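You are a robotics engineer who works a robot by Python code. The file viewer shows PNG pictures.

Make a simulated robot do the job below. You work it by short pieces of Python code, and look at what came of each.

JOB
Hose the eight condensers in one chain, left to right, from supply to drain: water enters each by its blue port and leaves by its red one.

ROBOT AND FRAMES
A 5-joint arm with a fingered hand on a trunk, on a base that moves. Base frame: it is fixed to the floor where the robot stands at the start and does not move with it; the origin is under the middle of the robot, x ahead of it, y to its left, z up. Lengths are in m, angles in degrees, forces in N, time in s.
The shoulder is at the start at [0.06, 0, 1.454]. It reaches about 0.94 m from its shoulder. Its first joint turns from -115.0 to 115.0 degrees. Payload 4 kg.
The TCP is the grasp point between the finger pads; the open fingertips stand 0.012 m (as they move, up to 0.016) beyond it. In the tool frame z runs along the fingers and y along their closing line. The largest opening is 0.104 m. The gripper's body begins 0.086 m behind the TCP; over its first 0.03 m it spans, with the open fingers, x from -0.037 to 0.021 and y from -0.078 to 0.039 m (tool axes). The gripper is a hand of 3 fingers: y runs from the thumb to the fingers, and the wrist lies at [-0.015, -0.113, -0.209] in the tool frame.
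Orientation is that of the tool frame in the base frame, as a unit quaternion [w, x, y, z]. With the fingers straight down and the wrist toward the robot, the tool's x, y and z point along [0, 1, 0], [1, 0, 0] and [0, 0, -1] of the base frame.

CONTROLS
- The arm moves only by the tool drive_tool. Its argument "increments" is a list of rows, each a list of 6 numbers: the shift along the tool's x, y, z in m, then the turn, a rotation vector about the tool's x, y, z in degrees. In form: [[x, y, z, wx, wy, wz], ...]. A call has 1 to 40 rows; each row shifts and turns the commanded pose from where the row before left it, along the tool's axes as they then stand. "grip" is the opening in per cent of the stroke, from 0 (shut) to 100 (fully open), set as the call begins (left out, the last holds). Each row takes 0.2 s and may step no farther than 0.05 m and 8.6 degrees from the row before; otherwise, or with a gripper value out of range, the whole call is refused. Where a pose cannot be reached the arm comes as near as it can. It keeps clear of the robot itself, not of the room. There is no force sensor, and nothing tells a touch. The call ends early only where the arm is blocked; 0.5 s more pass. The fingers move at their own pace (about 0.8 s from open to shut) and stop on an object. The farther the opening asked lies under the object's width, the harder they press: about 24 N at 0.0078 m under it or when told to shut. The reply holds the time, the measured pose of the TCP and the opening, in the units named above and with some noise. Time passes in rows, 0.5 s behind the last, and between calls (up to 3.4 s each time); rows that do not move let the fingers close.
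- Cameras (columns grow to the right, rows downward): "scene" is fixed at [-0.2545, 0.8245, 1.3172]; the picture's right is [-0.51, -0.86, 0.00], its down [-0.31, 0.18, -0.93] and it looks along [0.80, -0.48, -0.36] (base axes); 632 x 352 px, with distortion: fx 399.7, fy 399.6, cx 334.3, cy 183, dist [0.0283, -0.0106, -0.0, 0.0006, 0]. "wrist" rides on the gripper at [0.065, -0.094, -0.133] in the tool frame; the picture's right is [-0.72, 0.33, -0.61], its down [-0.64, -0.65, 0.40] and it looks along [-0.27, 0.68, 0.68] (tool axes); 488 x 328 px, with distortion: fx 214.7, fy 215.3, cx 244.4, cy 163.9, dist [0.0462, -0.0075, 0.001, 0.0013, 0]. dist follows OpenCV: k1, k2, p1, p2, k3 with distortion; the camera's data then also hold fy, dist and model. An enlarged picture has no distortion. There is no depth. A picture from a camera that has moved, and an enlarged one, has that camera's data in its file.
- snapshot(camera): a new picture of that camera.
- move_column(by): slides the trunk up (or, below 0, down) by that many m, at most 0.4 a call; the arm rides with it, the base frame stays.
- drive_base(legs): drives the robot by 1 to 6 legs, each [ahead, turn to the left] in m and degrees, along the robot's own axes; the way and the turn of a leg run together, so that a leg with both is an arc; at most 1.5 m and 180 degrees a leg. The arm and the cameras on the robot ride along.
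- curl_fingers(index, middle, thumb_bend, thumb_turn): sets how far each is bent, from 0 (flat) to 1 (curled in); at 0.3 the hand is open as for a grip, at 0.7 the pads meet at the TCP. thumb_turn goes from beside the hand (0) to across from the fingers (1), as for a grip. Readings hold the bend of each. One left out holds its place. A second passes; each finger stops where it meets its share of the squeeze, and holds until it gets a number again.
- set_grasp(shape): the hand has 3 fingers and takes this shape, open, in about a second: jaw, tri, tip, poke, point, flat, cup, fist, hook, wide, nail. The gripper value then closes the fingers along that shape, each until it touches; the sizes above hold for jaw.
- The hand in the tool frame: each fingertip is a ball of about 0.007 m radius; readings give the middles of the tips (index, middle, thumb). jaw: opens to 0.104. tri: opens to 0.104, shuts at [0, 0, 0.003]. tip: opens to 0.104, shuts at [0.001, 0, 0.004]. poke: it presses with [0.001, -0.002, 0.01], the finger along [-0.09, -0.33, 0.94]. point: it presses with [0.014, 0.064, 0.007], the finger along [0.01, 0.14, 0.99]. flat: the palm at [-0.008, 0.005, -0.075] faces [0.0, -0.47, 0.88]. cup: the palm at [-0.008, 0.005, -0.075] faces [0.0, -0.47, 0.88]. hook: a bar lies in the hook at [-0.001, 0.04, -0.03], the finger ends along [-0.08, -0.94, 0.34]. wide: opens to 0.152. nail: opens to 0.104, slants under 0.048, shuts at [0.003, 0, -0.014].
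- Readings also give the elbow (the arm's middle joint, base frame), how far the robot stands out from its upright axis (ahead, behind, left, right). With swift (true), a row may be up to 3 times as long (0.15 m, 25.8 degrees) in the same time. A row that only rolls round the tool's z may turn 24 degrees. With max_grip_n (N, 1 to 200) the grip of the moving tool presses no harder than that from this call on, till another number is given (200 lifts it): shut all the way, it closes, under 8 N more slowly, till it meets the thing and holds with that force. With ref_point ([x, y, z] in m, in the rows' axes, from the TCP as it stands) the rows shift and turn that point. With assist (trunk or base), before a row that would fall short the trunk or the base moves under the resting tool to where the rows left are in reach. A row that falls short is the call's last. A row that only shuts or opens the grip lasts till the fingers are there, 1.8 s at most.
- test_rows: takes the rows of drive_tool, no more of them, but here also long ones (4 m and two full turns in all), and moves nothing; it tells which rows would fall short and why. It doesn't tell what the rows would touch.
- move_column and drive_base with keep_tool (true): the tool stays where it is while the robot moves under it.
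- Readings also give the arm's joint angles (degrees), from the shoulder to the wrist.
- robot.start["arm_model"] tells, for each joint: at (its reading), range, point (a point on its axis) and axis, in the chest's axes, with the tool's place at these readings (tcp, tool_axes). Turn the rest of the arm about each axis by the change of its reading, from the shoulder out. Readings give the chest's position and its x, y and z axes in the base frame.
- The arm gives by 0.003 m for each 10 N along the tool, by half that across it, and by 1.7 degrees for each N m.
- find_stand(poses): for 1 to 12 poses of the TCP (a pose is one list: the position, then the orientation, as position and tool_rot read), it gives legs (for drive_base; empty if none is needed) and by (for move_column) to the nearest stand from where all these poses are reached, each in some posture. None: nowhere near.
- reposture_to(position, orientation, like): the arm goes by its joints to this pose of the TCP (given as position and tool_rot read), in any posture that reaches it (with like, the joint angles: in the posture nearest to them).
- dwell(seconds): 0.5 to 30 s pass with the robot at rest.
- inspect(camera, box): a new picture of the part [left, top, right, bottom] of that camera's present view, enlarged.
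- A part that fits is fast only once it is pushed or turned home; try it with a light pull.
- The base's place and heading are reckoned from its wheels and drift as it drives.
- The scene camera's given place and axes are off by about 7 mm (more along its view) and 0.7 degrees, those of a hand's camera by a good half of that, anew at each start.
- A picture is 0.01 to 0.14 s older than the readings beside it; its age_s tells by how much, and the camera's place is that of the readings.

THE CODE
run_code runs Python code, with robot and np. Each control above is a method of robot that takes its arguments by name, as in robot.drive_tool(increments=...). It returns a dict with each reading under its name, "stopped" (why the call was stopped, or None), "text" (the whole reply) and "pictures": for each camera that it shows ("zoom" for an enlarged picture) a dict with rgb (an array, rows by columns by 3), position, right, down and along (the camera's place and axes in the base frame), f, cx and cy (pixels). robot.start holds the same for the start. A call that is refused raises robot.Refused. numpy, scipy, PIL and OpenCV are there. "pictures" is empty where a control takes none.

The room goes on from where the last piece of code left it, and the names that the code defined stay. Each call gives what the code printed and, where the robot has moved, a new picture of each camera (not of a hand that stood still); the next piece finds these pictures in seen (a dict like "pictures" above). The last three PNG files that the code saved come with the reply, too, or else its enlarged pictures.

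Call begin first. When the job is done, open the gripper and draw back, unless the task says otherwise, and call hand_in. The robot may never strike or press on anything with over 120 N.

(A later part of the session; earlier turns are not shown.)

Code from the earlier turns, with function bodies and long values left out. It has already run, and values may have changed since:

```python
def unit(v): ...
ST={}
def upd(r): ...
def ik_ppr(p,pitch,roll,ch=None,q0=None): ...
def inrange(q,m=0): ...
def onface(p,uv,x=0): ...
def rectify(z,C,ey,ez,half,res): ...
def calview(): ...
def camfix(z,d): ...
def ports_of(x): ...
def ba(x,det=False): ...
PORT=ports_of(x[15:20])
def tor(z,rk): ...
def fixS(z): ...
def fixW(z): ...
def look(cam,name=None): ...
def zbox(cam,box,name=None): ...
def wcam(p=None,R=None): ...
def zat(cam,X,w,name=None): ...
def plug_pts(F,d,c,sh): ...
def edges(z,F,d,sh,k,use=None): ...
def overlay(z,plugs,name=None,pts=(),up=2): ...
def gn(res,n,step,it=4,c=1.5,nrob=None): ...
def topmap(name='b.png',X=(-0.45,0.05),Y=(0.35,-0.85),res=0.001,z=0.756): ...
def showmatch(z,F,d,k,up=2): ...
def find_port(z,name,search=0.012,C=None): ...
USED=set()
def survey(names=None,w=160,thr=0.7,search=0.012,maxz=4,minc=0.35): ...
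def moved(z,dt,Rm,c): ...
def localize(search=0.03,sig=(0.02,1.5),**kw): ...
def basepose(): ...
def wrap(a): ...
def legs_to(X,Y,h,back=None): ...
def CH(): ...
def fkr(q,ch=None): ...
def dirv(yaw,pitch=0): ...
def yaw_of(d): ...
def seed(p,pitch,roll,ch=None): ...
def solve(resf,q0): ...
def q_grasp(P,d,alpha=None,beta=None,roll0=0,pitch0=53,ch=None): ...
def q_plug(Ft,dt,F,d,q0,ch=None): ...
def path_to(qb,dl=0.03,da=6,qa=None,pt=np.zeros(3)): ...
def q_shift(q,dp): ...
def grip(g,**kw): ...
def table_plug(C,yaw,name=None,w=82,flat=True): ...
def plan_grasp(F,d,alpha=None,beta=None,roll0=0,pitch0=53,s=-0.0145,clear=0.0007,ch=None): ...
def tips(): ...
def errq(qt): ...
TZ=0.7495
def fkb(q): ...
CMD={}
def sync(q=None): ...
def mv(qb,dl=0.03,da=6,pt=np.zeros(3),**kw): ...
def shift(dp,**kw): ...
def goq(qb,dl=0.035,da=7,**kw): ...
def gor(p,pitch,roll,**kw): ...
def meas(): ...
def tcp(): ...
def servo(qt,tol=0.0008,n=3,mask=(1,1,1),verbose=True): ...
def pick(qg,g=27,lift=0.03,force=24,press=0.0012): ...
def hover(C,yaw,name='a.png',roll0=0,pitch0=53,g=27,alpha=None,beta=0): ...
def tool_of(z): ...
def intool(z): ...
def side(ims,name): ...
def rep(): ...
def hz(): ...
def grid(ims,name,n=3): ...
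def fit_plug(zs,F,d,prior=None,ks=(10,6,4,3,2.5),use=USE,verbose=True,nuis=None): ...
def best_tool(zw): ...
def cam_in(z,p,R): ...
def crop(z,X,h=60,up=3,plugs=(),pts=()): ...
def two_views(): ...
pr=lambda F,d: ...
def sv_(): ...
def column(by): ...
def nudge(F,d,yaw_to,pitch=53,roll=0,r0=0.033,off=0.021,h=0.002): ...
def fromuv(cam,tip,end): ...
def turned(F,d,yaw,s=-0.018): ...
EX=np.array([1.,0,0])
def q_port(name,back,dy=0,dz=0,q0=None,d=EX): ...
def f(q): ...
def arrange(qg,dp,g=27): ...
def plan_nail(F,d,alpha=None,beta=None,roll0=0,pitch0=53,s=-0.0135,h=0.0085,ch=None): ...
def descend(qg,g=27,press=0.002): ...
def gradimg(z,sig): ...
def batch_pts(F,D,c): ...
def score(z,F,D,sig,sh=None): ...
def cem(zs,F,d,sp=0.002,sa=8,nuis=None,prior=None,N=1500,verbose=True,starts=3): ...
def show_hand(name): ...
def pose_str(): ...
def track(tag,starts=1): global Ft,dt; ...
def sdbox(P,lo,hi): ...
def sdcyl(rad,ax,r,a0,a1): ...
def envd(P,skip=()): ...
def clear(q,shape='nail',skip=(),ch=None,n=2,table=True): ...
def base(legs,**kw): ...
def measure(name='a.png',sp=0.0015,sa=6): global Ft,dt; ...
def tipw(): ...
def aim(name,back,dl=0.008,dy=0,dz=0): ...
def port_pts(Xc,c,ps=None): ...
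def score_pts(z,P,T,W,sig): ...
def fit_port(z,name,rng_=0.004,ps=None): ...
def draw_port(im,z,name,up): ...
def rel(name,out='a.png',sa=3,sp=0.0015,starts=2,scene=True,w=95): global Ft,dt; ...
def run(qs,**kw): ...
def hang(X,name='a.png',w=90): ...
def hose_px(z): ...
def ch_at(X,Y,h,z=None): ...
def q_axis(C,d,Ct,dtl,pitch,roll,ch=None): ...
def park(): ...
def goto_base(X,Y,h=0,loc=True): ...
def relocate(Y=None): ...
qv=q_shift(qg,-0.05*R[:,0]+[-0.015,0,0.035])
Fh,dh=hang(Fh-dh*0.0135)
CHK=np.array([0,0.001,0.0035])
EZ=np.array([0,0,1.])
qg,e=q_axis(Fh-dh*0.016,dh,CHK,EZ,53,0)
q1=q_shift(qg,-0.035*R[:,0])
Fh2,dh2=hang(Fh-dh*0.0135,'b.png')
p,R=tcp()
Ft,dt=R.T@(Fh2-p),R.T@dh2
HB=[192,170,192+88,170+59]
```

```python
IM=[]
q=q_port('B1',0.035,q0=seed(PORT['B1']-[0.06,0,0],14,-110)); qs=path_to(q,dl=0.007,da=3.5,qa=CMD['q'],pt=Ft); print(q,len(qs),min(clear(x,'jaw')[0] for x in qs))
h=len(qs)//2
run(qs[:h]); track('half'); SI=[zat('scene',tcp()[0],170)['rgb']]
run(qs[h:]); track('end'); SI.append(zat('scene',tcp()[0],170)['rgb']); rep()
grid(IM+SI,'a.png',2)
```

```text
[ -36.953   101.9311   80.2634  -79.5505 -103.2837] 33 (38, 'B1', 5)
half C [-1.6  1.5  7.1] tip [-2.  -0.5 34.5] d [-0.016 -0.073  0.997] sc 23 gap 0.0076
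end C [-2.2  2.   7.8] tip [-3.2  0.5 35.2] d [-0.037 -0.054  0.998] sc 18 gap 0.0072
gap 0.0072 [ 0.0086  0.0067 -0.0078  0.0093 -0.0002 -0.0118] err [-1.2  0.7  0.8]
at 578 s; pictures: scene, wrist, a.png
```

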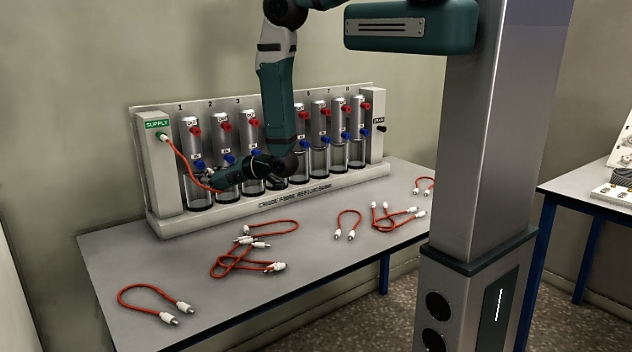

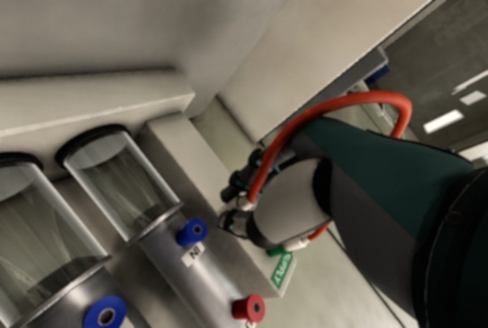

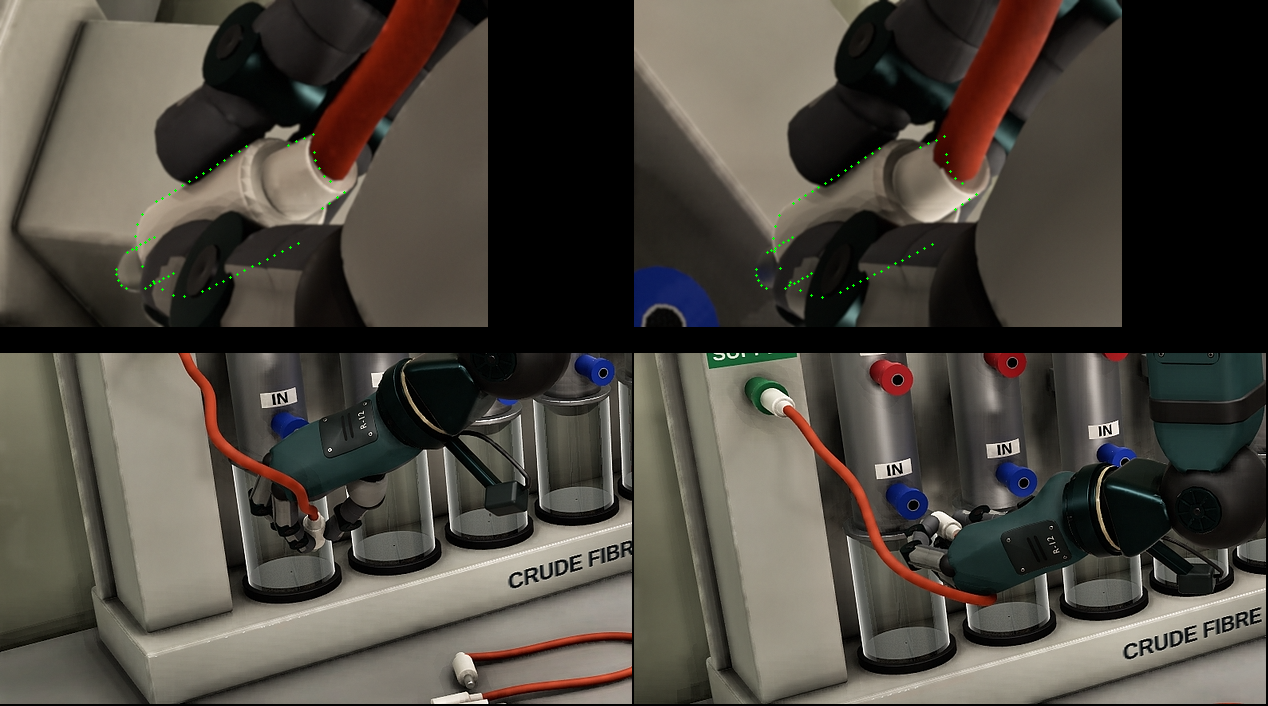

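```python
Ft,dt=np.array([-0.0018,-0.0003,0.0341])-0.014*unit([-0.025,-0.055,1]),unit([-0.025,-0.055,1])
def centre(name,back=0.004,n=4,tol=0.0006,first=0.012,orient=True):
    global Ft,dt
    IM=[]
    if first: aim(name,first,dl=0.006)
    for i in range(n):
        e,d=rel(name,out=None); IM+=rel.im; Ft,dt=rel.hand
        ang=np.degrees(np.arccos(d[0]))
        if np.hypot(e[1],e[2])<tol and abs(e[0]+back)<0.002: break
        if orient and ang>2.5 and i==0:
            p,R=fkr(CMD['q']); T=p+R@(Ft+dt*0.014)+[-back-e[0],-e[1],-e[2]]; q,er=q_plug(Ft,dt,T-EX*0.014,EX,CMD['q']); mv(q,dl=0.004,da=2,pt=Ft+dt*0.014)
        else: shift([-back-e[0],-e[1],-e[2]],dl=0.004)
    grid(IM[-4:],'a.png',2); return e,d
e,d=centre('B1')
```

```text
tip-port [-11.6  -0.3  -0.9] yaw 0.3 pitch -0.7 | shift [ 0.4 -0.6 -0.3] sc 21/38 | hand tip [-1.9  0.  33.3] d [-0.03 -0.03  1.  ] gap 0.0071 | X -45.0 lag [-0.8  1.7 -0.2]
tip-port [-5.6 -0.6  0.1] yaw -0.9 pitch -0.7 | shift [ 0.3 -0.4 -0.2] sc 18/40 | hand tip [-1.9 -0.4 33.6] d [-0.02 -0.04  1.  ] gap 0.0071 | X -39.3 lag [-2.4  1.7  0.3]
tip-port [-3.6 -0.4 -0.3] yaw -1.1 pitch -0.9 | shift [ 0.2 -0.2 -0.2] sc 16/39 | hand tip [-1.9 -0.2 33.9] d [-0.02 -0.04  1.  ] gap 0.0071 | X -37.6 lag [-2.1  0.7 -0.1]
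at 581 s; pictures: scene, wrist, a.png
```

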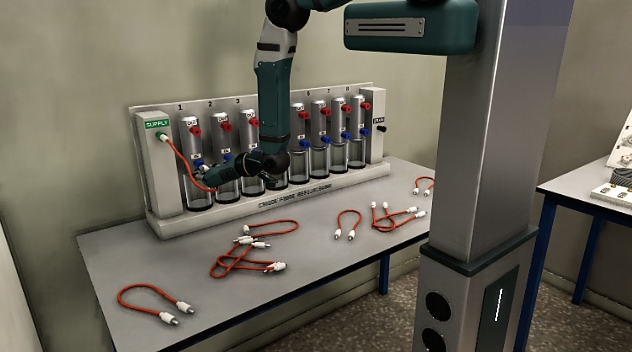

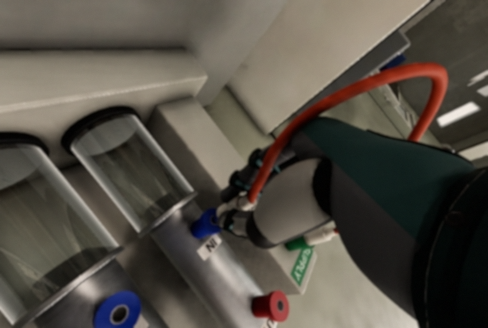

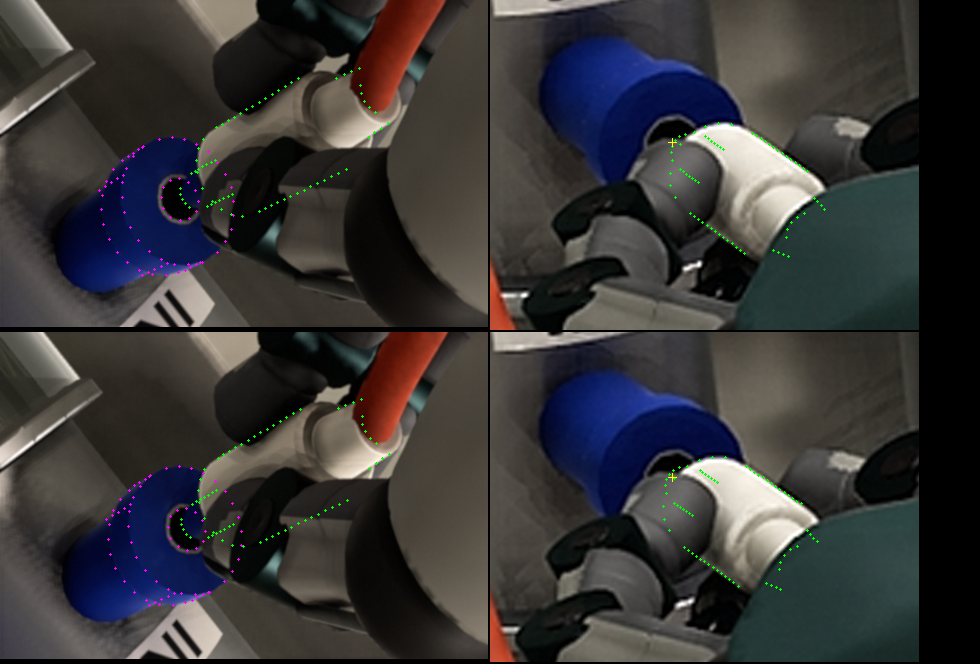

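```python
def push(name,e,d,steps=(0.0075,0.005,0.004,0.003),L=0.028,gain=0.7):
    global Ft,dt
    IM=[]
    for i,adv in enumerate(steps):
        if i==0: shift([adv-0.004-e[0],-e[1],-e[2]],dl=0.003)
        else: shift([adv,gain*L*d[1],gain*L*d[2]],dl=0.002)
        e,d=rel(name,out=None,sa=4); IM+=rel.im; Ft,dt=rel.hand
        if np.hypot(e[1],e[2])>0.0025 or e[0]<0.0008: print('NOT IN'); break
    grid(IM[-4:],'a.png',2); return e,d
e,d=push('B1',e,d)
```

```text
tip-port [ 2.6 -0.4 -0.1] yaw -1.4 pitch -0.4 | shift [ 0.2 -0.2 -0.6] sc 16/39 | hand tip [-1.8 -0.6 33.7] d [-0.03 -0.05  1.  ] gap 0.0071 | X -31.1 lag [-2.6  1.  -0.6]
tip-port [ 6.7 -0.8 -0.2] yaw -1.7 pitch 0.1 | shift [ 0.5 -0.6 -0.5] sc 14/36 | hand tip [-2.2 -0.4 34.2] d [-0.04 -0.05  1.  ] gap 0.0068 | X -27.6 lag [-4.3  0.9 -0.6]
tip-port [ 8.8 -0.2 -0.2] yaw -0.6 pitch -0.2 | shift [ 0.1 -0.3  0.3] sc 12/38 | hand tip [-2.5  0.9 34.5] d [-0.04 -0.03  1.  ] gap 0.0068 | X -25.7 lag [-5.4  0.8 -0.6]
tip-port [10.3 -0.3 -0.1] yaw -0.4 pitch 1.0 | shift [ 0.4 -0.6 -0.1] sc 11/35 | hand tip [-2.8  0.1 33. ] d [-0.06 -0.03  1.  ] gap 0.0068 | X -22.8 lag [-6.3  0.8 -1.1]
at 585 s; pictures: scene, wrist, a.png
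```

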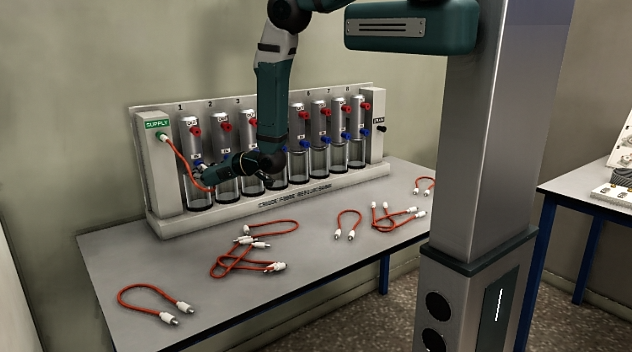

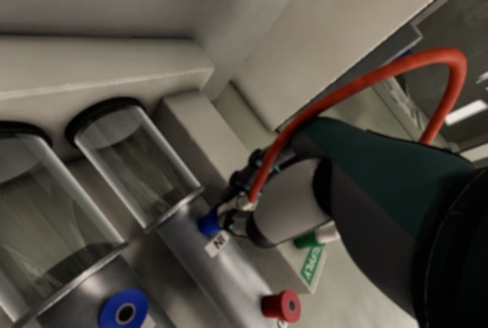

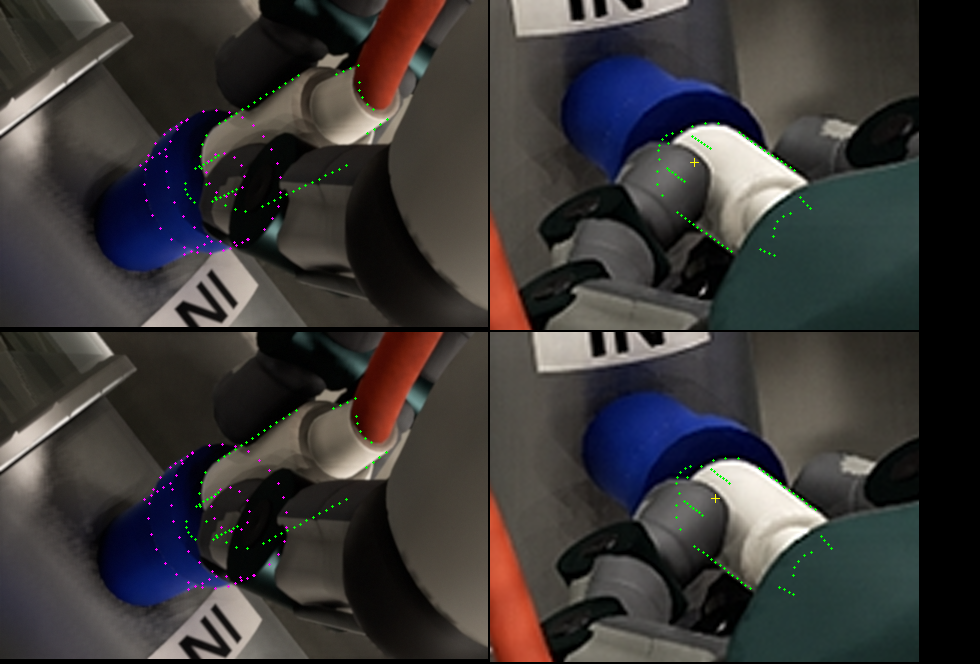

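```python
def home(name,n=4,adv=0.003):
    global Ft,dt
    IM=[];last=None
    for i in range(n):
        shift([adv,0,0],dl=0.0015); e,d=rel(name,out=None); IM+=rel.im; Ft,dt=rel.hand
        lag=(fkr(CMD['q'])[0]-tcp()[0])[0]
        if (last is not None and e[0]-last<0.0006 and e[0]>0.0115) or lag>0.013: break
        last=e[0]
    grid(IM[-4:],'a.png',2); return e,d
e,d=home('B1')
```

```text
tip-port [9.6 0.6 0.6] yaw -0.5 pitch 0.9 | shift [-1.4  1.9  0.1] sc 10/33 | hand tip [-1.9 -1.4 31. ] d [-0.06 -0.03  1.  ] gap 0.0069 | X -21.4 lag [-6.5  1.  -0.8]
tip-port [14.1  0.  -0.1] yaw -0.1 pitch 0.1 | shift [ 0.3 -0.4 -0.4] sc 9/36 | hand tip [-2.4  0.4 32.5] d [-0.05 -0.02  1.  ] gap 0.0069 | X -18.5 lag [-7.5  1.2 -0.6]
tip-port [8.8 1.2 0.5] yaw 0.6 pitch 0.6 | shift [-2.3  3.1  0.4] sc 10/29 | hand tip [-1.8 -1.2 29.5] d [-0.06 -0.    1.  ] gap 0.008 | X -20.8 lag [-9.4  1.6 -1.7]
tip-port [10.4  0.5  0.4] yaw 0.1 pitch 0.5 | shift [-1.5  2.1 -0.3] sc 9/32 | hand tip [-2.2 -0.1 28.9] d [-0.06 -0.01  1.  ] gap 0.0085 | X -18.6 lag [-10.8   0.5  -1.2]
at 588 s; pictures: scene, wrist, a.png
```

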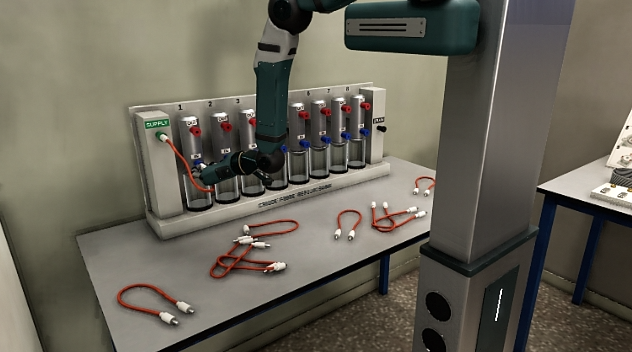

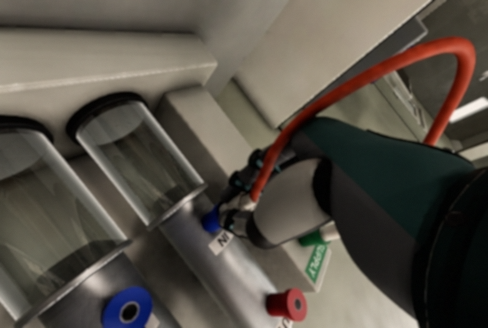

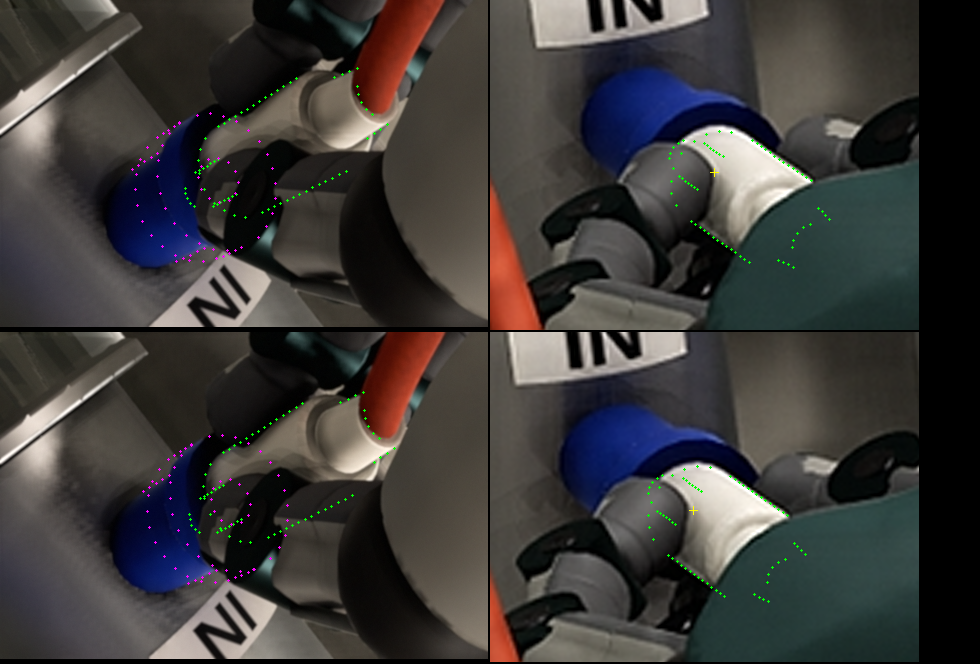

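```python
def relax():
    e=tcp()[0]-fkr(CMD['q'])[0]; shift(e*0.85,dl=0.004)
def seat(name,out='a.png'):
    zw=zat('wrist',PORT[name]-[0.012,0,0],90); zs=zat('scene',PORT[name],105)
    s,sc_=fit_port(zw,name); zw['position']=zw['position']+s
    F,d=cem([zw,zs],PORT[name]-[0.001,0,0],EX,sp=0.002,sa=3,nuis=[0,0.0002],verbose=False,starts=2); print(name,'face gap mm',((F-PORT[name])*1000).round(1),d.round(3),'sc',round(sc_),round(cem.score))
    seat.im=[draw_port(overlay(zw,[(F,d)],up=1),zw,name,1),crop(zs,PORT[name]-[0.01,0,0],h=55,up=3)]
    if out: side(seat.im,out)
    return (F-PORT[name])[0]
relax(); grip(26); shift([-0.02,0,0.003],dl=0.006); shift([-0.015,-0.01,0.04],dl=0.008); s1=zat('scene',PORT['B1'],170)['rgb']
shift([-0.02,-0.06,0.02],dl=0.012); USED.add('B1')
gor([-0.10,-0.085,1.0],55,10,dl=0.015,da=6)
seat('B1'); side([s1,zat('scene',PORT['B1'],170)['rgb']],'b.png')
```

```text
B1 face gap mm [-0.2 -0.1  0.4] [ 1.    -0.009  0.015] sc 16 53
at 600 s; pictures: scene, wrist, a.png, b.png
```

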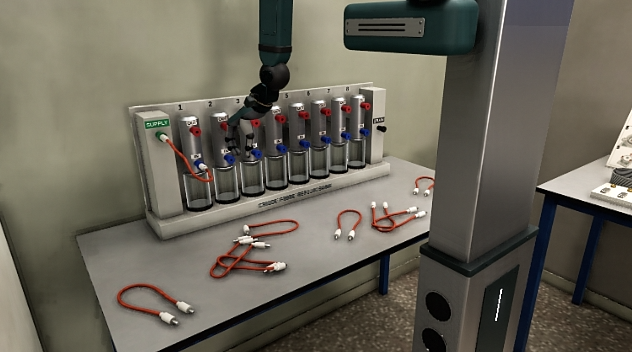

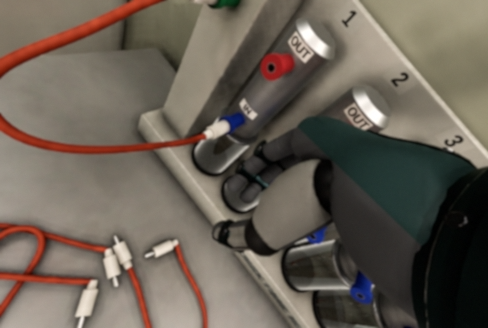

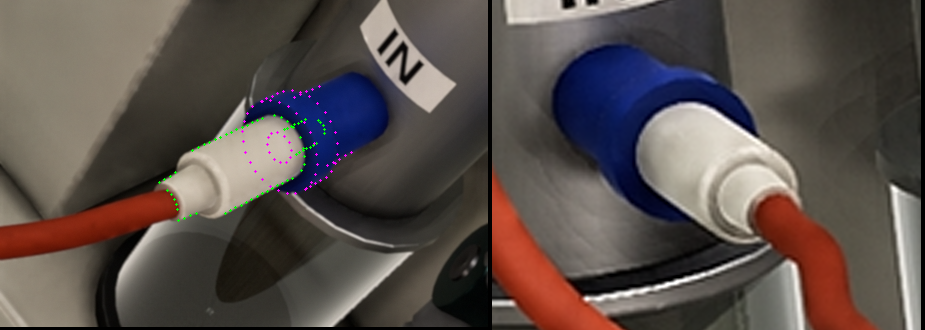

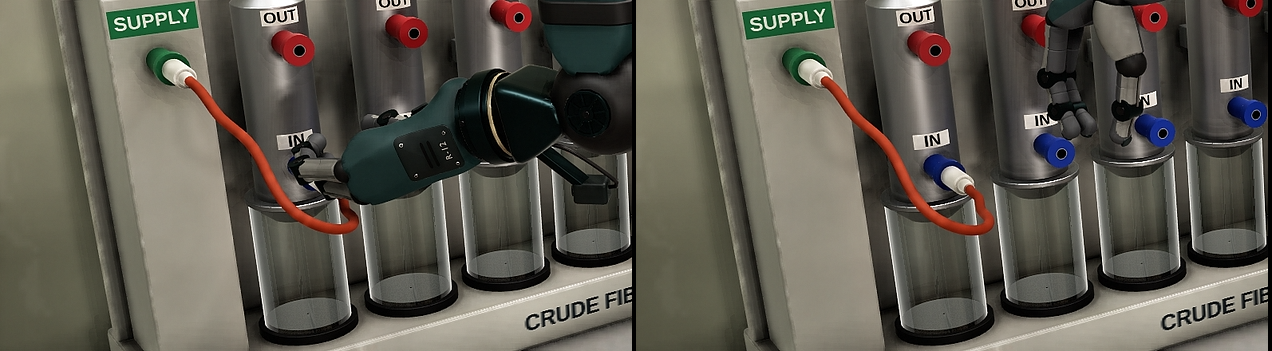

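```python
gor([-0.2,-0.2,0.95],60,10); upd(robot.set_grasp(shape='jaw')); grip(27)
gor([-0.2,-0.13,0.85],55,10)
wv=look('wrist','b.png')
tm=topmap('a.png')
```

```text
at 606 s; pictures: scene, wrist, b.png, a.png
```

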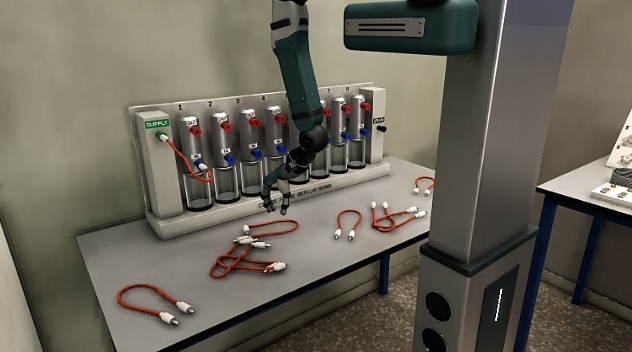

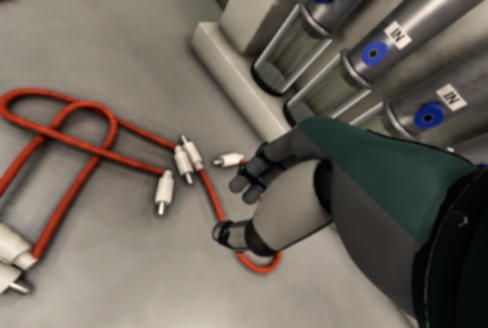

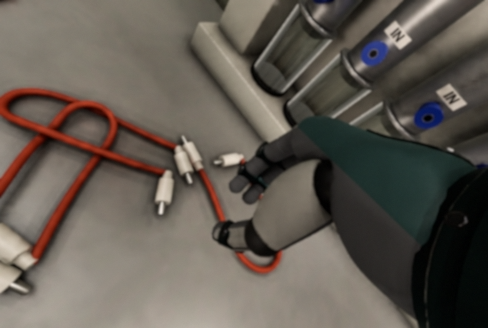

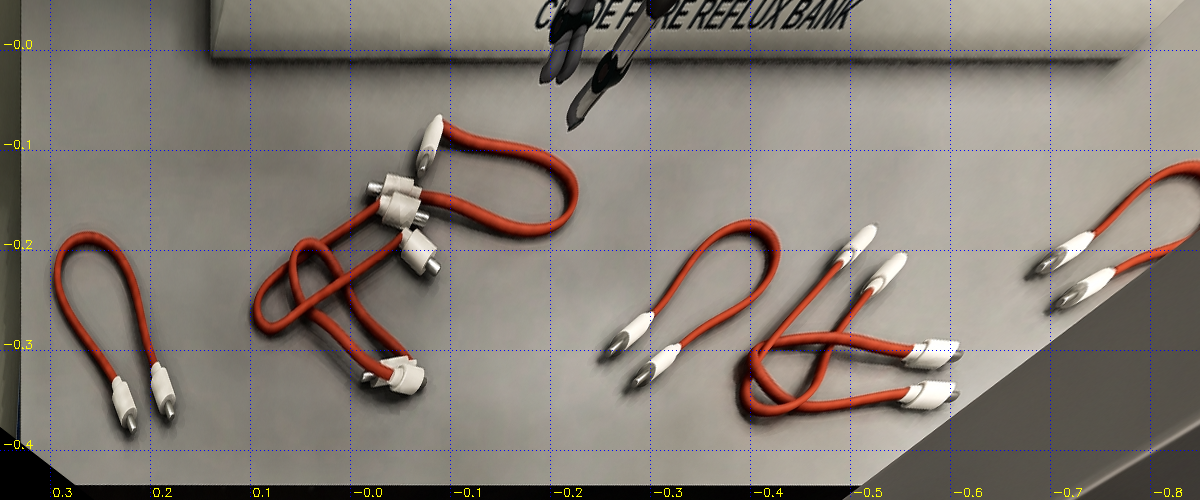

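```python
def drag(pts,pitch=53,roll=0,h=0.001,dl=0.006):
    pts=[np.array([p[0],p[1],TZ+0.0125+h]) for p in pts]
    q=seed(pts[0],pitch,roll); mv(q_shift(q,[0,0,0.05]),grip=0,max_grip_n=8); servo(q_shift(q,[0,0,0.05]),tol=0.0015,verbose=False); shift([0,0,-0.05],dl=0.008)
    for a,b in zip(pts,pts[1:]): shift(b-a,dl=dl)
    shift(-0.005*unit(pts[-1]-pts[-2])); shift([0,0,0.05],dl=0.012)
drag([(-0.14,-0.185),(-0.13,-0.30)])
gor([-0.17,-0.22,0.85],55,10,grip=27)
wv=look('wrist','b.png')
tm=topmap('a.png',Y=(0.15,-0.45))
```

```text
at 619 s; pictures: scene, wrist, b.png, a.png
```

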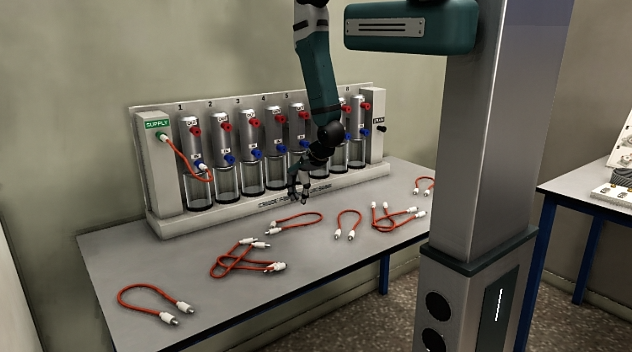

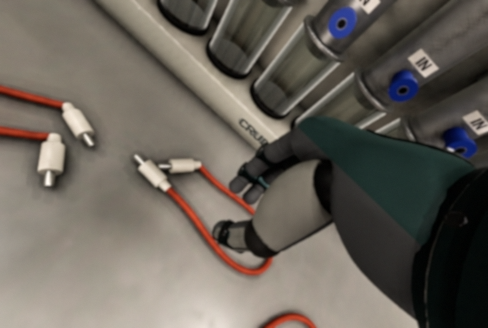

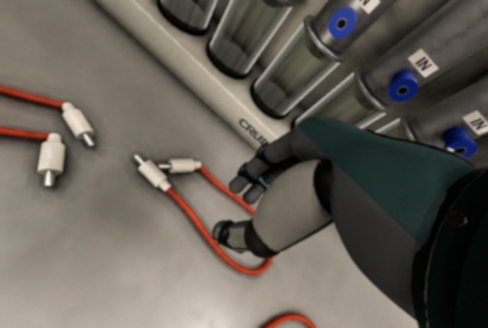

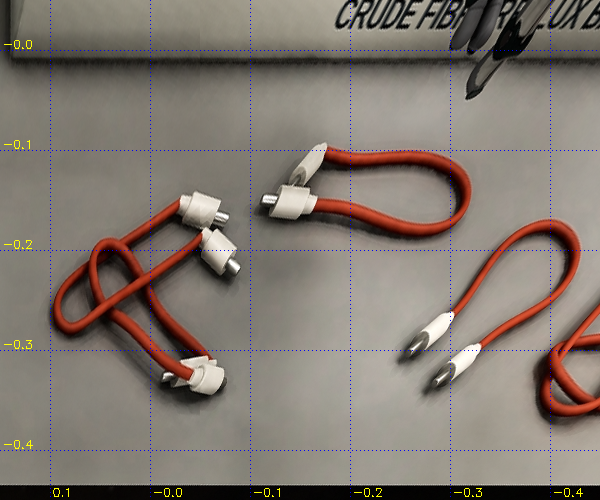

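```python
drag([(-0.132,-0.205),(-0.085,-0.165),(-0.082,-0.15)])
upd(robot.set_grasp(shape='nail')); grip(27)
F,d,z=hover([-0.151,-0.14],88,alpha=15,beta=None) if False else (None,None,None)
gor([-0.15,-0.19,0.83],55,15)
wv=look('wrist','b.png')
F,d,z=table_plug([-0.151,-0.14],85,'a.png')
```

```text
fit n [15] inl 10 sd [0.12 0.12 0.2  0.4  0.27] shifts []
plug centre [-0.1484 -0.1407  0.7575] yaw 108.7
at 634 s; pictures: scene, wrist, b.png, a.png
```

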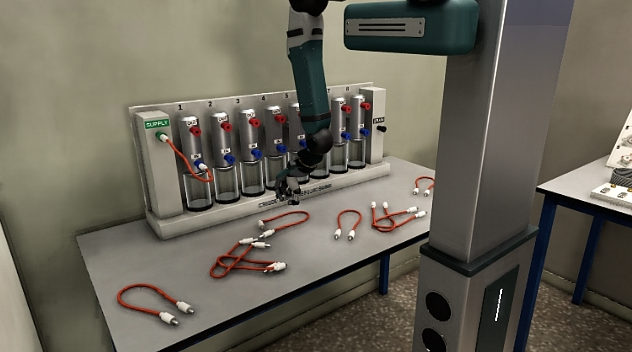

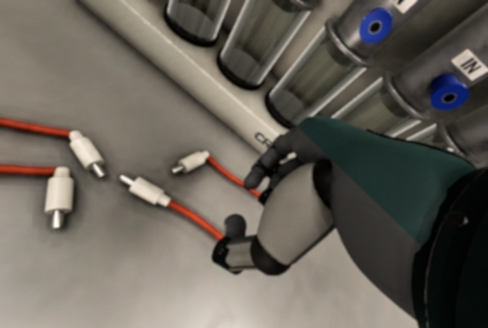

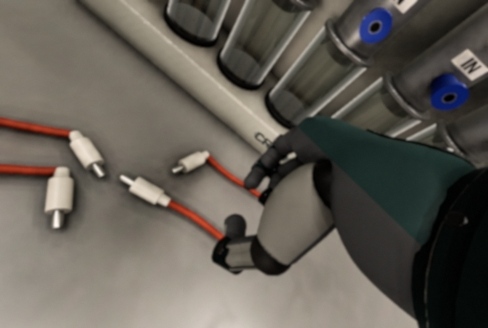

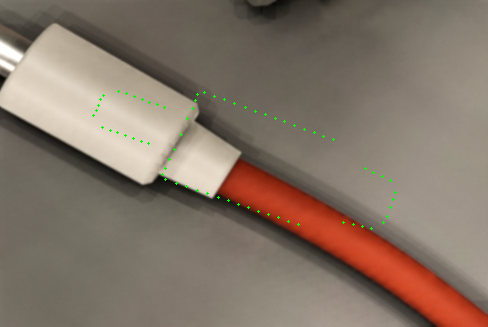

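```python
def table_plug(C,yaw,name='a.png',w=88,sp=0.004,sa=12):
    z=zat('wrist',[C[0],C[1],TZ+0.008],w); p,R=best_tool(z); c=wcam(p,R); z.update({k:c[k] for k in('position','right','down','along')})
    d=dirv(yaw); F=np.array([C[0],C[1],TZ+0.008])+d*0.0135
    F,d=cem([z],F,d,sp=sp,sa=sa,prior=lambda F,D:0.5*((F[:,2]-D[:,2]*0.0135-TZ-0.008)/0.0006)**2+0.5*(D[:,2]/0.02)**2,verbose=False,starts=2)
    table_plug.im=overlay(z,[(F,d)],name,up=1); print('plug centre',F-d*0.0135,'yaw',round(yaw_of(d),1),'score',round(cem.score)); return F,d,z
C,yw=fromuv(wcam(),(121,177),(167,203)); F,d,z=table_plug(C,yw)
print('twin',fromuv(wcam(),(172,171),(208,155)),'H3',fromuv(wcam(),(103,176),(75,135)),fromuv(wcam(),(57,227),(62,168)))
for a in(10,15,20): print(plan_nail(F,d,alpha=a))
print(plan_nail(F,d,beta=0))
```

```text
plug centre [-0.1575 -0.1147  0.7574] yaw 97.9 score 35
twin (array([-0.0972, -0.1288,  0.7575]), 159.73837141786458) H3 (array([-0.1628, -0.0521,  0.7575]), -108.58226669622971) (array([-0.2029, -0.0673,  0.7575]), -134.6692892783465)
(array([-24.394 , 109.5184,  67.6608, -22.272 ,  22.5701]), {'err': 0.0, 'alpha': 10.0, 'beta': 13.4, 'sgn': 1, 'ok': True})
(array([-24.3727, 114.0659,  69.4582, -43.6436,  23.0963]), {'err': 0.0, 'alpha': 15.0, 'beta': -0.8, 'sgn': 1, 'ok': True})
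(array([-24.4306, 124.7984,  61.1014, -65.0775,  21.6708]), {'err': 0.0, 'alpha': 20.0, 'beta': -19.2, 'sgn': 1, 'ok': True})
(array([-24.3724, 113.7243,  69.5478, -42.5807,  23.1042]), {'err': 0.0, 'alpha': 14.8, 'beta': 0.0, 'sgn': 1, 'ok': True})
at 634 s; pictures: a.png
```

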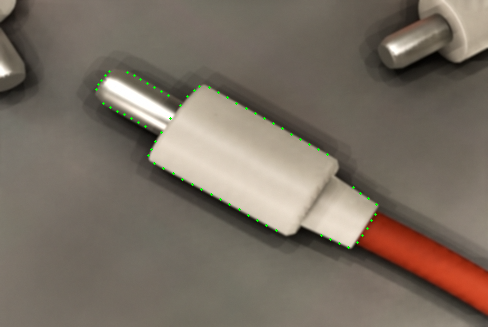

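```python
HBN=[185,155,185+90,155+60.5]
def nail_pick(F,d,g=25,**kw):
    global Ft,dt,HB,IM
    qg,inf=plan_nail(F,d,**(kw or dict(beta=0))); print(inf,clear(qg,table=False)); assert inf['ok'] and inf['err']<0.05
    descend(qg,g=g,press=0.0015); p,R=tcp(); Ft,dt=R.T@(F-p),R.T@d
    grip(0,max_grip_n=8); shift([0,0,0.012],dl=0.004); grip(0,max_grip_n=24); HB=HBN; IM=[]; track('picked',starts=2)
def q_hand(name,back,alpha,dy=0,dz=0):
    "hand pose that would hold a plug of tilt alpha in the nail pinch on the port's axis"
    dh=np.array([np.cos(np.radians(alpha)),0,np.sin(np.radians(alpha))]); Fh_=np.array([0.0035,0,-0.0135])+dh*0.0155
    F=PORT[name]+np.array([-back-0.014,dy,dz]); q,e=q_plug(Fh_,dh,F,EX,seed(F-EX*0.015,88,90)); assert e<0.05 and inrange(q),(q,e); return q
nail_pick(F,d)
shift([0,0,0.10],dl=0.008); track('up')
q1=q_hand('R1',0.10,0,dy=-0.10,dz=0.0); qs=path_to(q1,dl=0.008,da=3,qa=CMD['q']); print(len(qs),min(clear(x)[0] for x in qs))
h=len(qs)//2; run(qs[:h]); track('half'); run(qs[h:]); upd(robot.dwell(seconds=1.5)); track('end')
grid([i[:,100:460] for i in IM],'a.png',4); zat('scene',[-0.12,-0.08,0.93],230,'b.png');
```

```text
{'err': 0.0, 'alpha': 14.8, 'beta': 0.0, 'sgn': 1, 'ok': True} [(103, 'base', 26), (141, 'c2', 26)]
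at grasp err [-0.7  0.4  0.4] tips z [0.0089 0.039  0.0089]
picked C [  2.4   0.2 -12.7] tip [29.1 -0.  -5.9] d [ 0.969 -0.01   0.247] sc 30 gap 0.0098
up C [  2.9   0.6 -11.9] tip [30.  -1.9 -7.4] d [ 0.982 -0.091  0.164] sc 29 gap 0.0087
35 (92, 'R3', 10)
half C [  2.7   0.3 -12. ] tip [29.9  0.9 -8.3] d [0.991 0.021 0.134] sc 32 gap 0.0091
end C [  2.    0.4 -11.9] tip [29.4 -0.5 -9.9] d [ 0.997 -0.033  0.072] sc 32 gap 0.0088
at 660 s; pictures: scene, wrist, a.png, b.png
```

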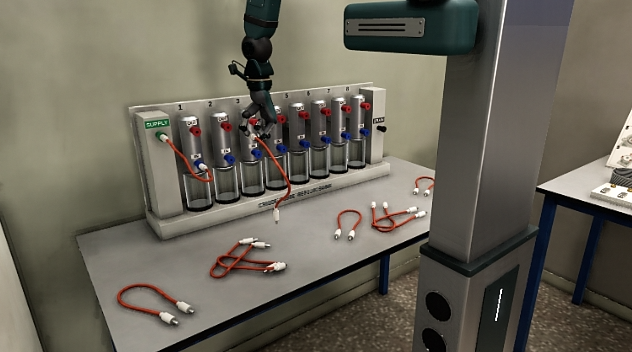

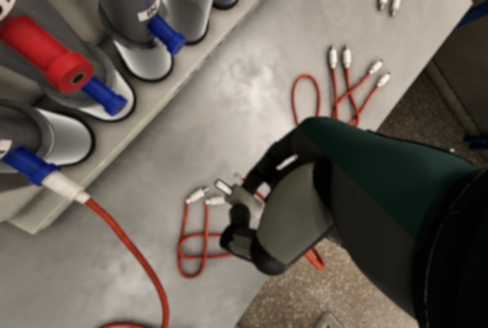

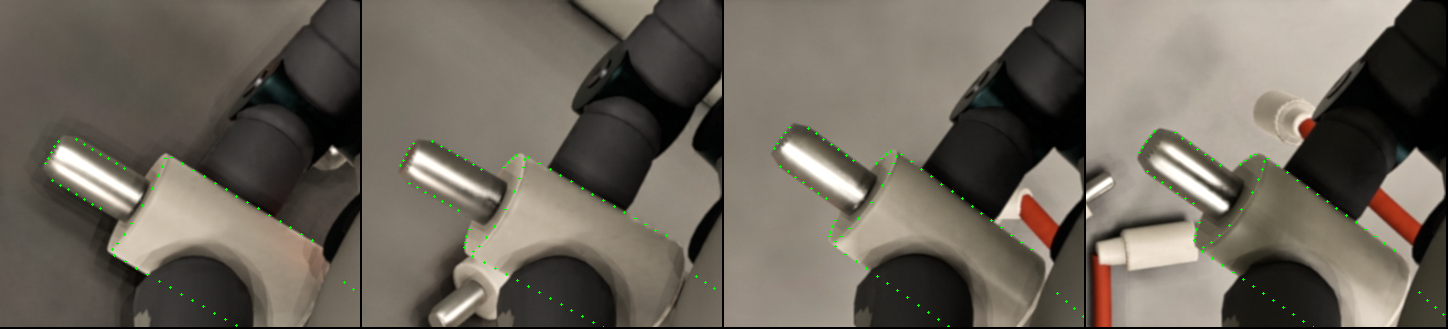

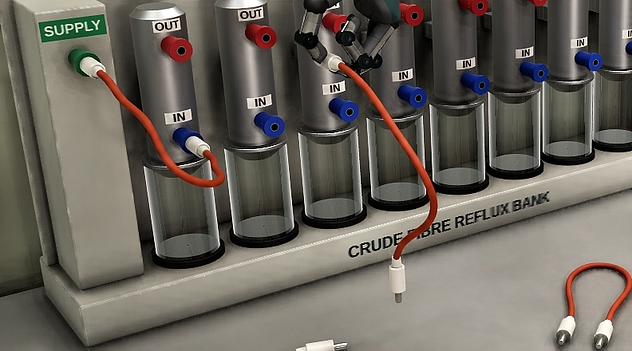

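```python
def rel(name,out='a.png',sa=3,sp=0.0015,starts=2,scene=True,w=95,fit=True):
    global Ft,dt
    c=wcam(); T,D=tipw(); zw=zat('wrist',T-D*0.014,w); p,R=best_tool(zw)
    c=wcam(p,R); zw.update({k:c[k] for k in('position','right','down','along')})
    if fit: s,sc_=fit_port(zw,name); rel.s=s
    else:
        zw2=dict(zw); zw2['position']=zw['position']+rel.s; s,sc_=fit_port(zw2,name,0.0008); s=s+rel.s
    zw['position']=zw['position']+s; p=p+s
    zs=[zw]+([zat('scene',T-D*0.01,105)] if scene else [])
    F,d=cem(zs,p+R@Ft,R@dt,sp=sp,sa=sa,nuis=[0,0.0002][:len(zs)],starts=starts,verbose=False); V=cem.views
    e=F+d*0.014-PORT[name]; Fh,dh=R.T@(F-p),R.T@d
    print(f'tip-port {(e*1000).round(1)} yaw {yaw_of(d):.1f} pitch {np.degrees(np.arcsin(d[2])):.1f} | shift {(s*1000).round(1)} sc {sc_:.0f}/{cem.score:.0f} | hand tip {((Fh+dh*0.014)*1000).round(1)} d {dh.round(2)} gap {ST["gap"]} | X {p[0]*1000:.1f} lag {((tcp()[0]-fkr(CMD["q"])[0])*1000).round(1)}')
    rel.im=[draw_port(overlay(V[0],[(F,d)],up=1),V[0],name,1)]+([crop(V[1],T-D*0.01,h=55,up=3,plugs=[(F,d)],pts=[PORT[name]])] if scene else [])
    if out: side(rel.im,out)
    rel.hand=(Fh,dh); return e,d
def push(name,e,d,steps=(0.0075,0.005,0.005),L=0.028,gain=0.7):
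    global Ft,dt
    IM=[]
    for i,adv in enumerate(steps):
        if i==0: shift([adv-0.004-e[0],-e[1],-e[2]],dl=0.003)
        else: shift([adv,gain*L*d[1],gain*L*d[2]],dl=0.002)
        e,d=rel(name,out=None,sa=4,fit=False); IM+=rel.im; Ft,dt=rel.hand
        if np.hypot(e[1],e[2])>0.0025 or e[0]<0.0008: print('NOT IN'); push.ok=False; break
    else: push.ok=True
    grid(IM[-4:],'a.png',2); return e,d
def home(name,n=4,adv=0.003):
    global Ft,dt
    IM=[];last=None
    for i in range(n):
        shift([adv,0,0],dl=0.0015); e,d=rel(name,out=None,fit=False); IM+=rel.im; Ft,dt=rel.hand
        lag=(fkr(CMD['q'])[0]-tcp()[0])[0]
        if (last is not None and e[0]-last<0.0007 and e[0]>0.012) or lag>0.013: break
        last=e[0]
    grid(IM[-4:],'a.png',2); return e,d
track('now')
q=q_port('R1',0.03,dy=-0.03,q0=CMD['q']); mv(q,dl=0.008,da=3); q=q_port('R1',0.014,q0=CMD['q']); print(clear(q_port('R1',-0.014,q0=q),n=3)); mv(q,dl=0.006,da=3); upd(robot.dwell(seconds=1)); track('there')
e,d=centre('R1',first=0)
```

```text
now C [  2.1   0.4 -12.3] tip [ 29.5  -1.4 -12.8] d [ 0.998 -0.064 -0.018] sc 31 gap 0.0088
[(4, 'R1', 20), (21, 'R2', 26), (30, 'c2', 10)]
there C [  3.2  -0.2 -12.9] tip [ 30.5   1.  -16.6] d [ 0.99   0.043 -0.135] sc 29 gap 0.0089
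tip-port [-14.4  -2.7   6.3] yaw -8.9 pitch 8.0 | shift [ 0.8  0.3 -0.2] sc 12/53 | hand tip [ 30.3  -1.1 -19.8] d [ 0.97 -0.01 -0.22] gap 0.0089 | X -45.1 lag [-2.2  1.   0.6]
tip-port [-4.2  0.   5.2] yaw -0.9 pitch 11.4 | shift [ 0.4  0.1 -0.2] sc 18/48 | hand tip [ 28.6  -3.2 -24. ] d [ 0.91 -0.1  -0.4 ] gap 0.0081 | X -37.6 lag [-1.1  1.2  1.6]
tip-port [-3.7 -4.9 -2. ] yaw -11.4 pitch 6.9 | shift [ 0.4  0.3 -0.3] sc 18/50 | hand tip [ 29.3   2.1 -25. ] d [ 0.9   0.09 -0.42] gap 0.008 | X -37.9 lag [-1.8  2.1  1.6]
tip-port [-5.1 -0.1 -0.4] yaw -8.8 pitch 7.1 | shift [ 0.4  0.3 -0.2] sc 17/47 | hand tip [ 28.7   1.5 -24.8] d [ 0.91  0.06 -0.4 ] gap 0.0084 | X -38.7 lag [-2.4  0.9  0.8]
at 689 s; pictures: scene, wrist, a.png
```

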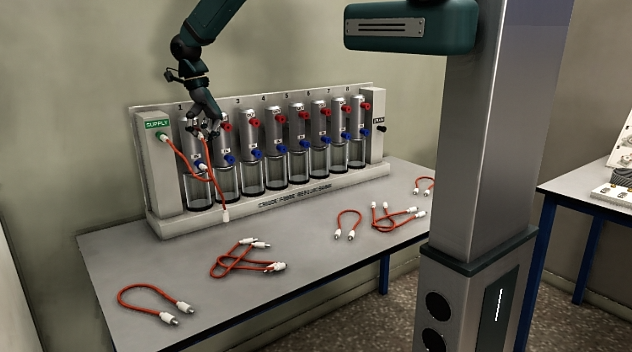

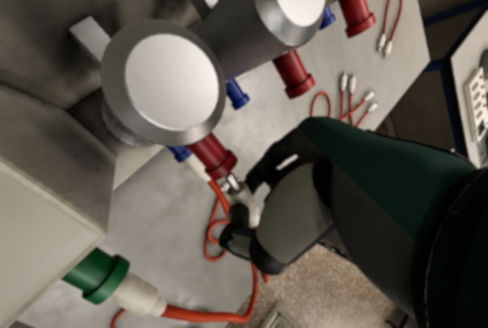

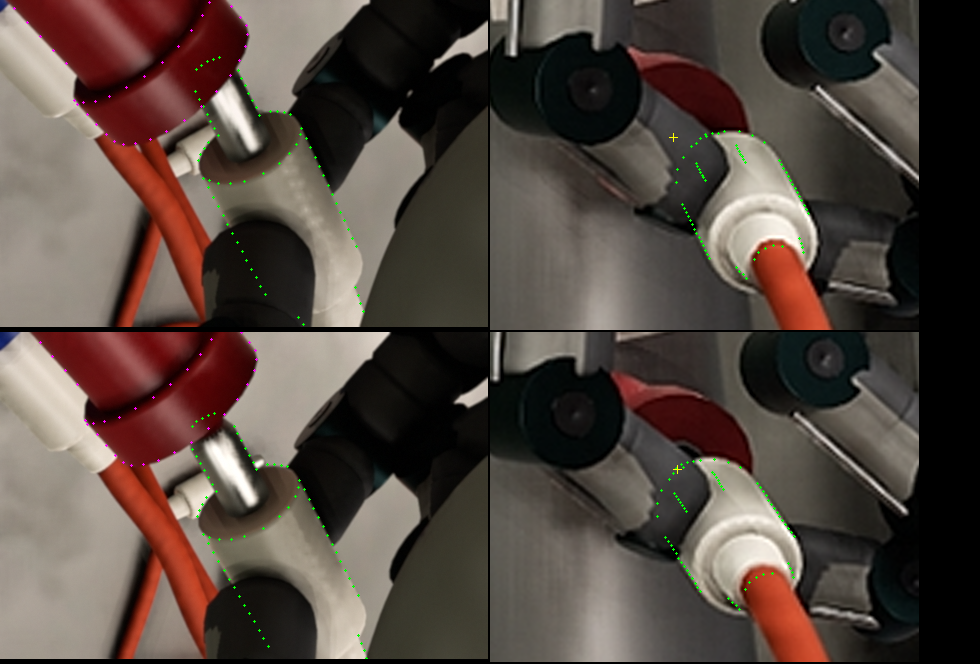

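```python
upd(robot.dwell(seconds=2))
e,d=centre('R1',first=0,orient=False,tol=0.0007)
if np.hypot(e[1],e[2])<0.0008: e,d=push('R1',e,d,steps=(0.0075,0.003,0.003,0.004))
```

```text
tip-port [-5.3  2.2  0.9] yaw -4.6 pitch 7.9 | shift [ 0.2  0.2 -0.1] sc 17/52 | hand tip [ 28.4  -0.8 -24.4] d [ 0.92 -0.01 -0.38] gap 0.0089 | X -38.5 lag [-1.9  1.4  1.2]
tip-port [-4.6 -0.2 -0.1] yaw -4.5 pitch 8.0 | shift [ 0.2 -0.2 -0. ] sc 16/51 | hand tip [ 28.3  -1.  -24.6] d [ 0.92 -0.01 -0.38] gap 0.0089 | X -37.8 lag [-2.4  1.1  0.9]
tip-port [ 2.2 -0.  -0.1] yaw -4.7 pitch 7.7 | shift [ 0.5  0.2 -0.3] sc 18/46 | hand tip [ 28.1  -1.  -24.1] d [ 0.93 -0.01 -0.37] gap 0.0089 | X -30.6 lag [-3.2  0.7  0.4]
tip-port [ 4.9 -0.4  0.5] yaw -3.9 pitch 4.2 | shift [ 0.2 -0.  -0.1] sc 19/42 | hand tip [ 29.1  -1.3 -22.8] d [ 0.95 -0.   -0.31] gap 0.0088 | X -28.4 lag [-3.5  1.5 -0. ]
tip-port [ 7.7 -0.2  0.1] yaw -1.3 pitch 1.7 | shift [-0.2 -0.3  0.2] sc 19/46 | hand tip [ 29.6  -1.5 -20.9] d [ 0.97 -0.02 -0.26] gap 0.0088 | X -25.8 lag [-3.7  1.8 -0.6]
tip-port [ 8.9 -0.3 -0.3] yaw 1.2 pitch 0.6 | shift [ 0.6 -0.6 -0.2] sc 20/42 | hand tip [ 28.9  -2.4 -19.6] d [ 0.97 -0.05 -0.22] gap 0.0083 | X -23.7 lag [-5.2  0.2 -0.9]
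at 701 s; pictures: scene, wrist, a.png
```

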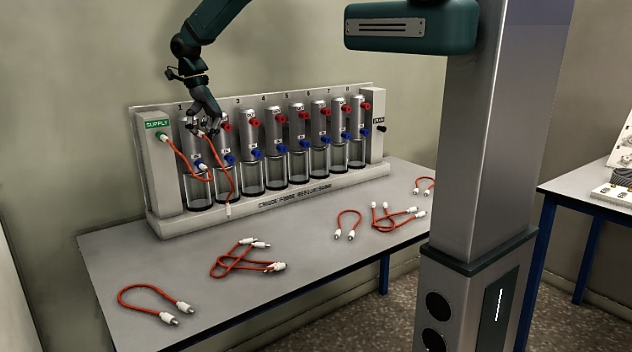

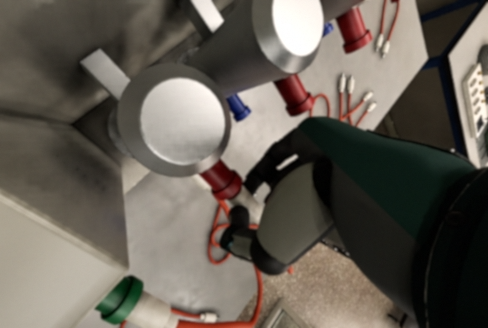

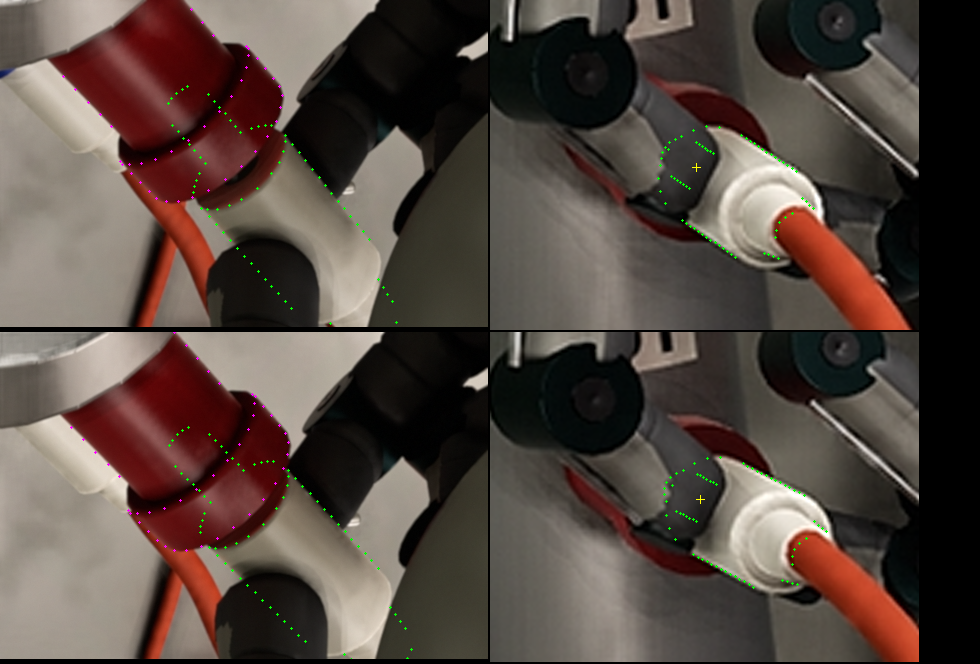

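```python
e,d=home('R1',n=5)
def leave_red(name):
    relax(); grip(26); shift([-0.015,-0.004,0.03],dl=0.006); shift([-0.03,-0.02,0.035],dl=0.012); USED.add(name)
    gor(PORT[name]+[-0.10,-0.07,0.04],62,20,dl=0.015); return seat(name,'b.png')
leave_red('R1'); look('wrist','c.png');
```

```text
tip-port [11.8  0.6  0.3] yaw 2.7 pitch 0.3 | shift [ 0.7 -0.1 -0.3] sc 20/37 | hand tip [ 28.1  -3.2 -18.9] d [ 0.98 -0.07 -0.2 ] gap 0.0083 | X -19.9 lag [-5.   0.1 -0.4]
tip-port [11.9  0.5  0.6] yaw 2.0 pitch 1.3 | shift [-0.1 -0.3  0.1] sc 19/37 | hand tip [ 26.4  -3.3 -19.5] d [ 0.97 -0.07 -0.22] gap 0.0084 | X -18.2 lag [-5.2  0.2 -1.8]
tip-port [12.3  0.5  0.9] yaw 1.6 pitch 1.6 | shift [ 0.2 -0.3 -0. ] sc 20/39 | hand tip [ 26.1  -3.4 -19.5] d [ 0.97 -0.07 -0.22] gap 0.0084 | X -17.4 lag [-6.6  0.6 -1.3]
R1 face gap mm [-0.  -0.3  0. ] [0.999 0.008 0.031] sc 20 60
at 714 s; pictures: scene, wrist, a.png, b.png, c.png
```

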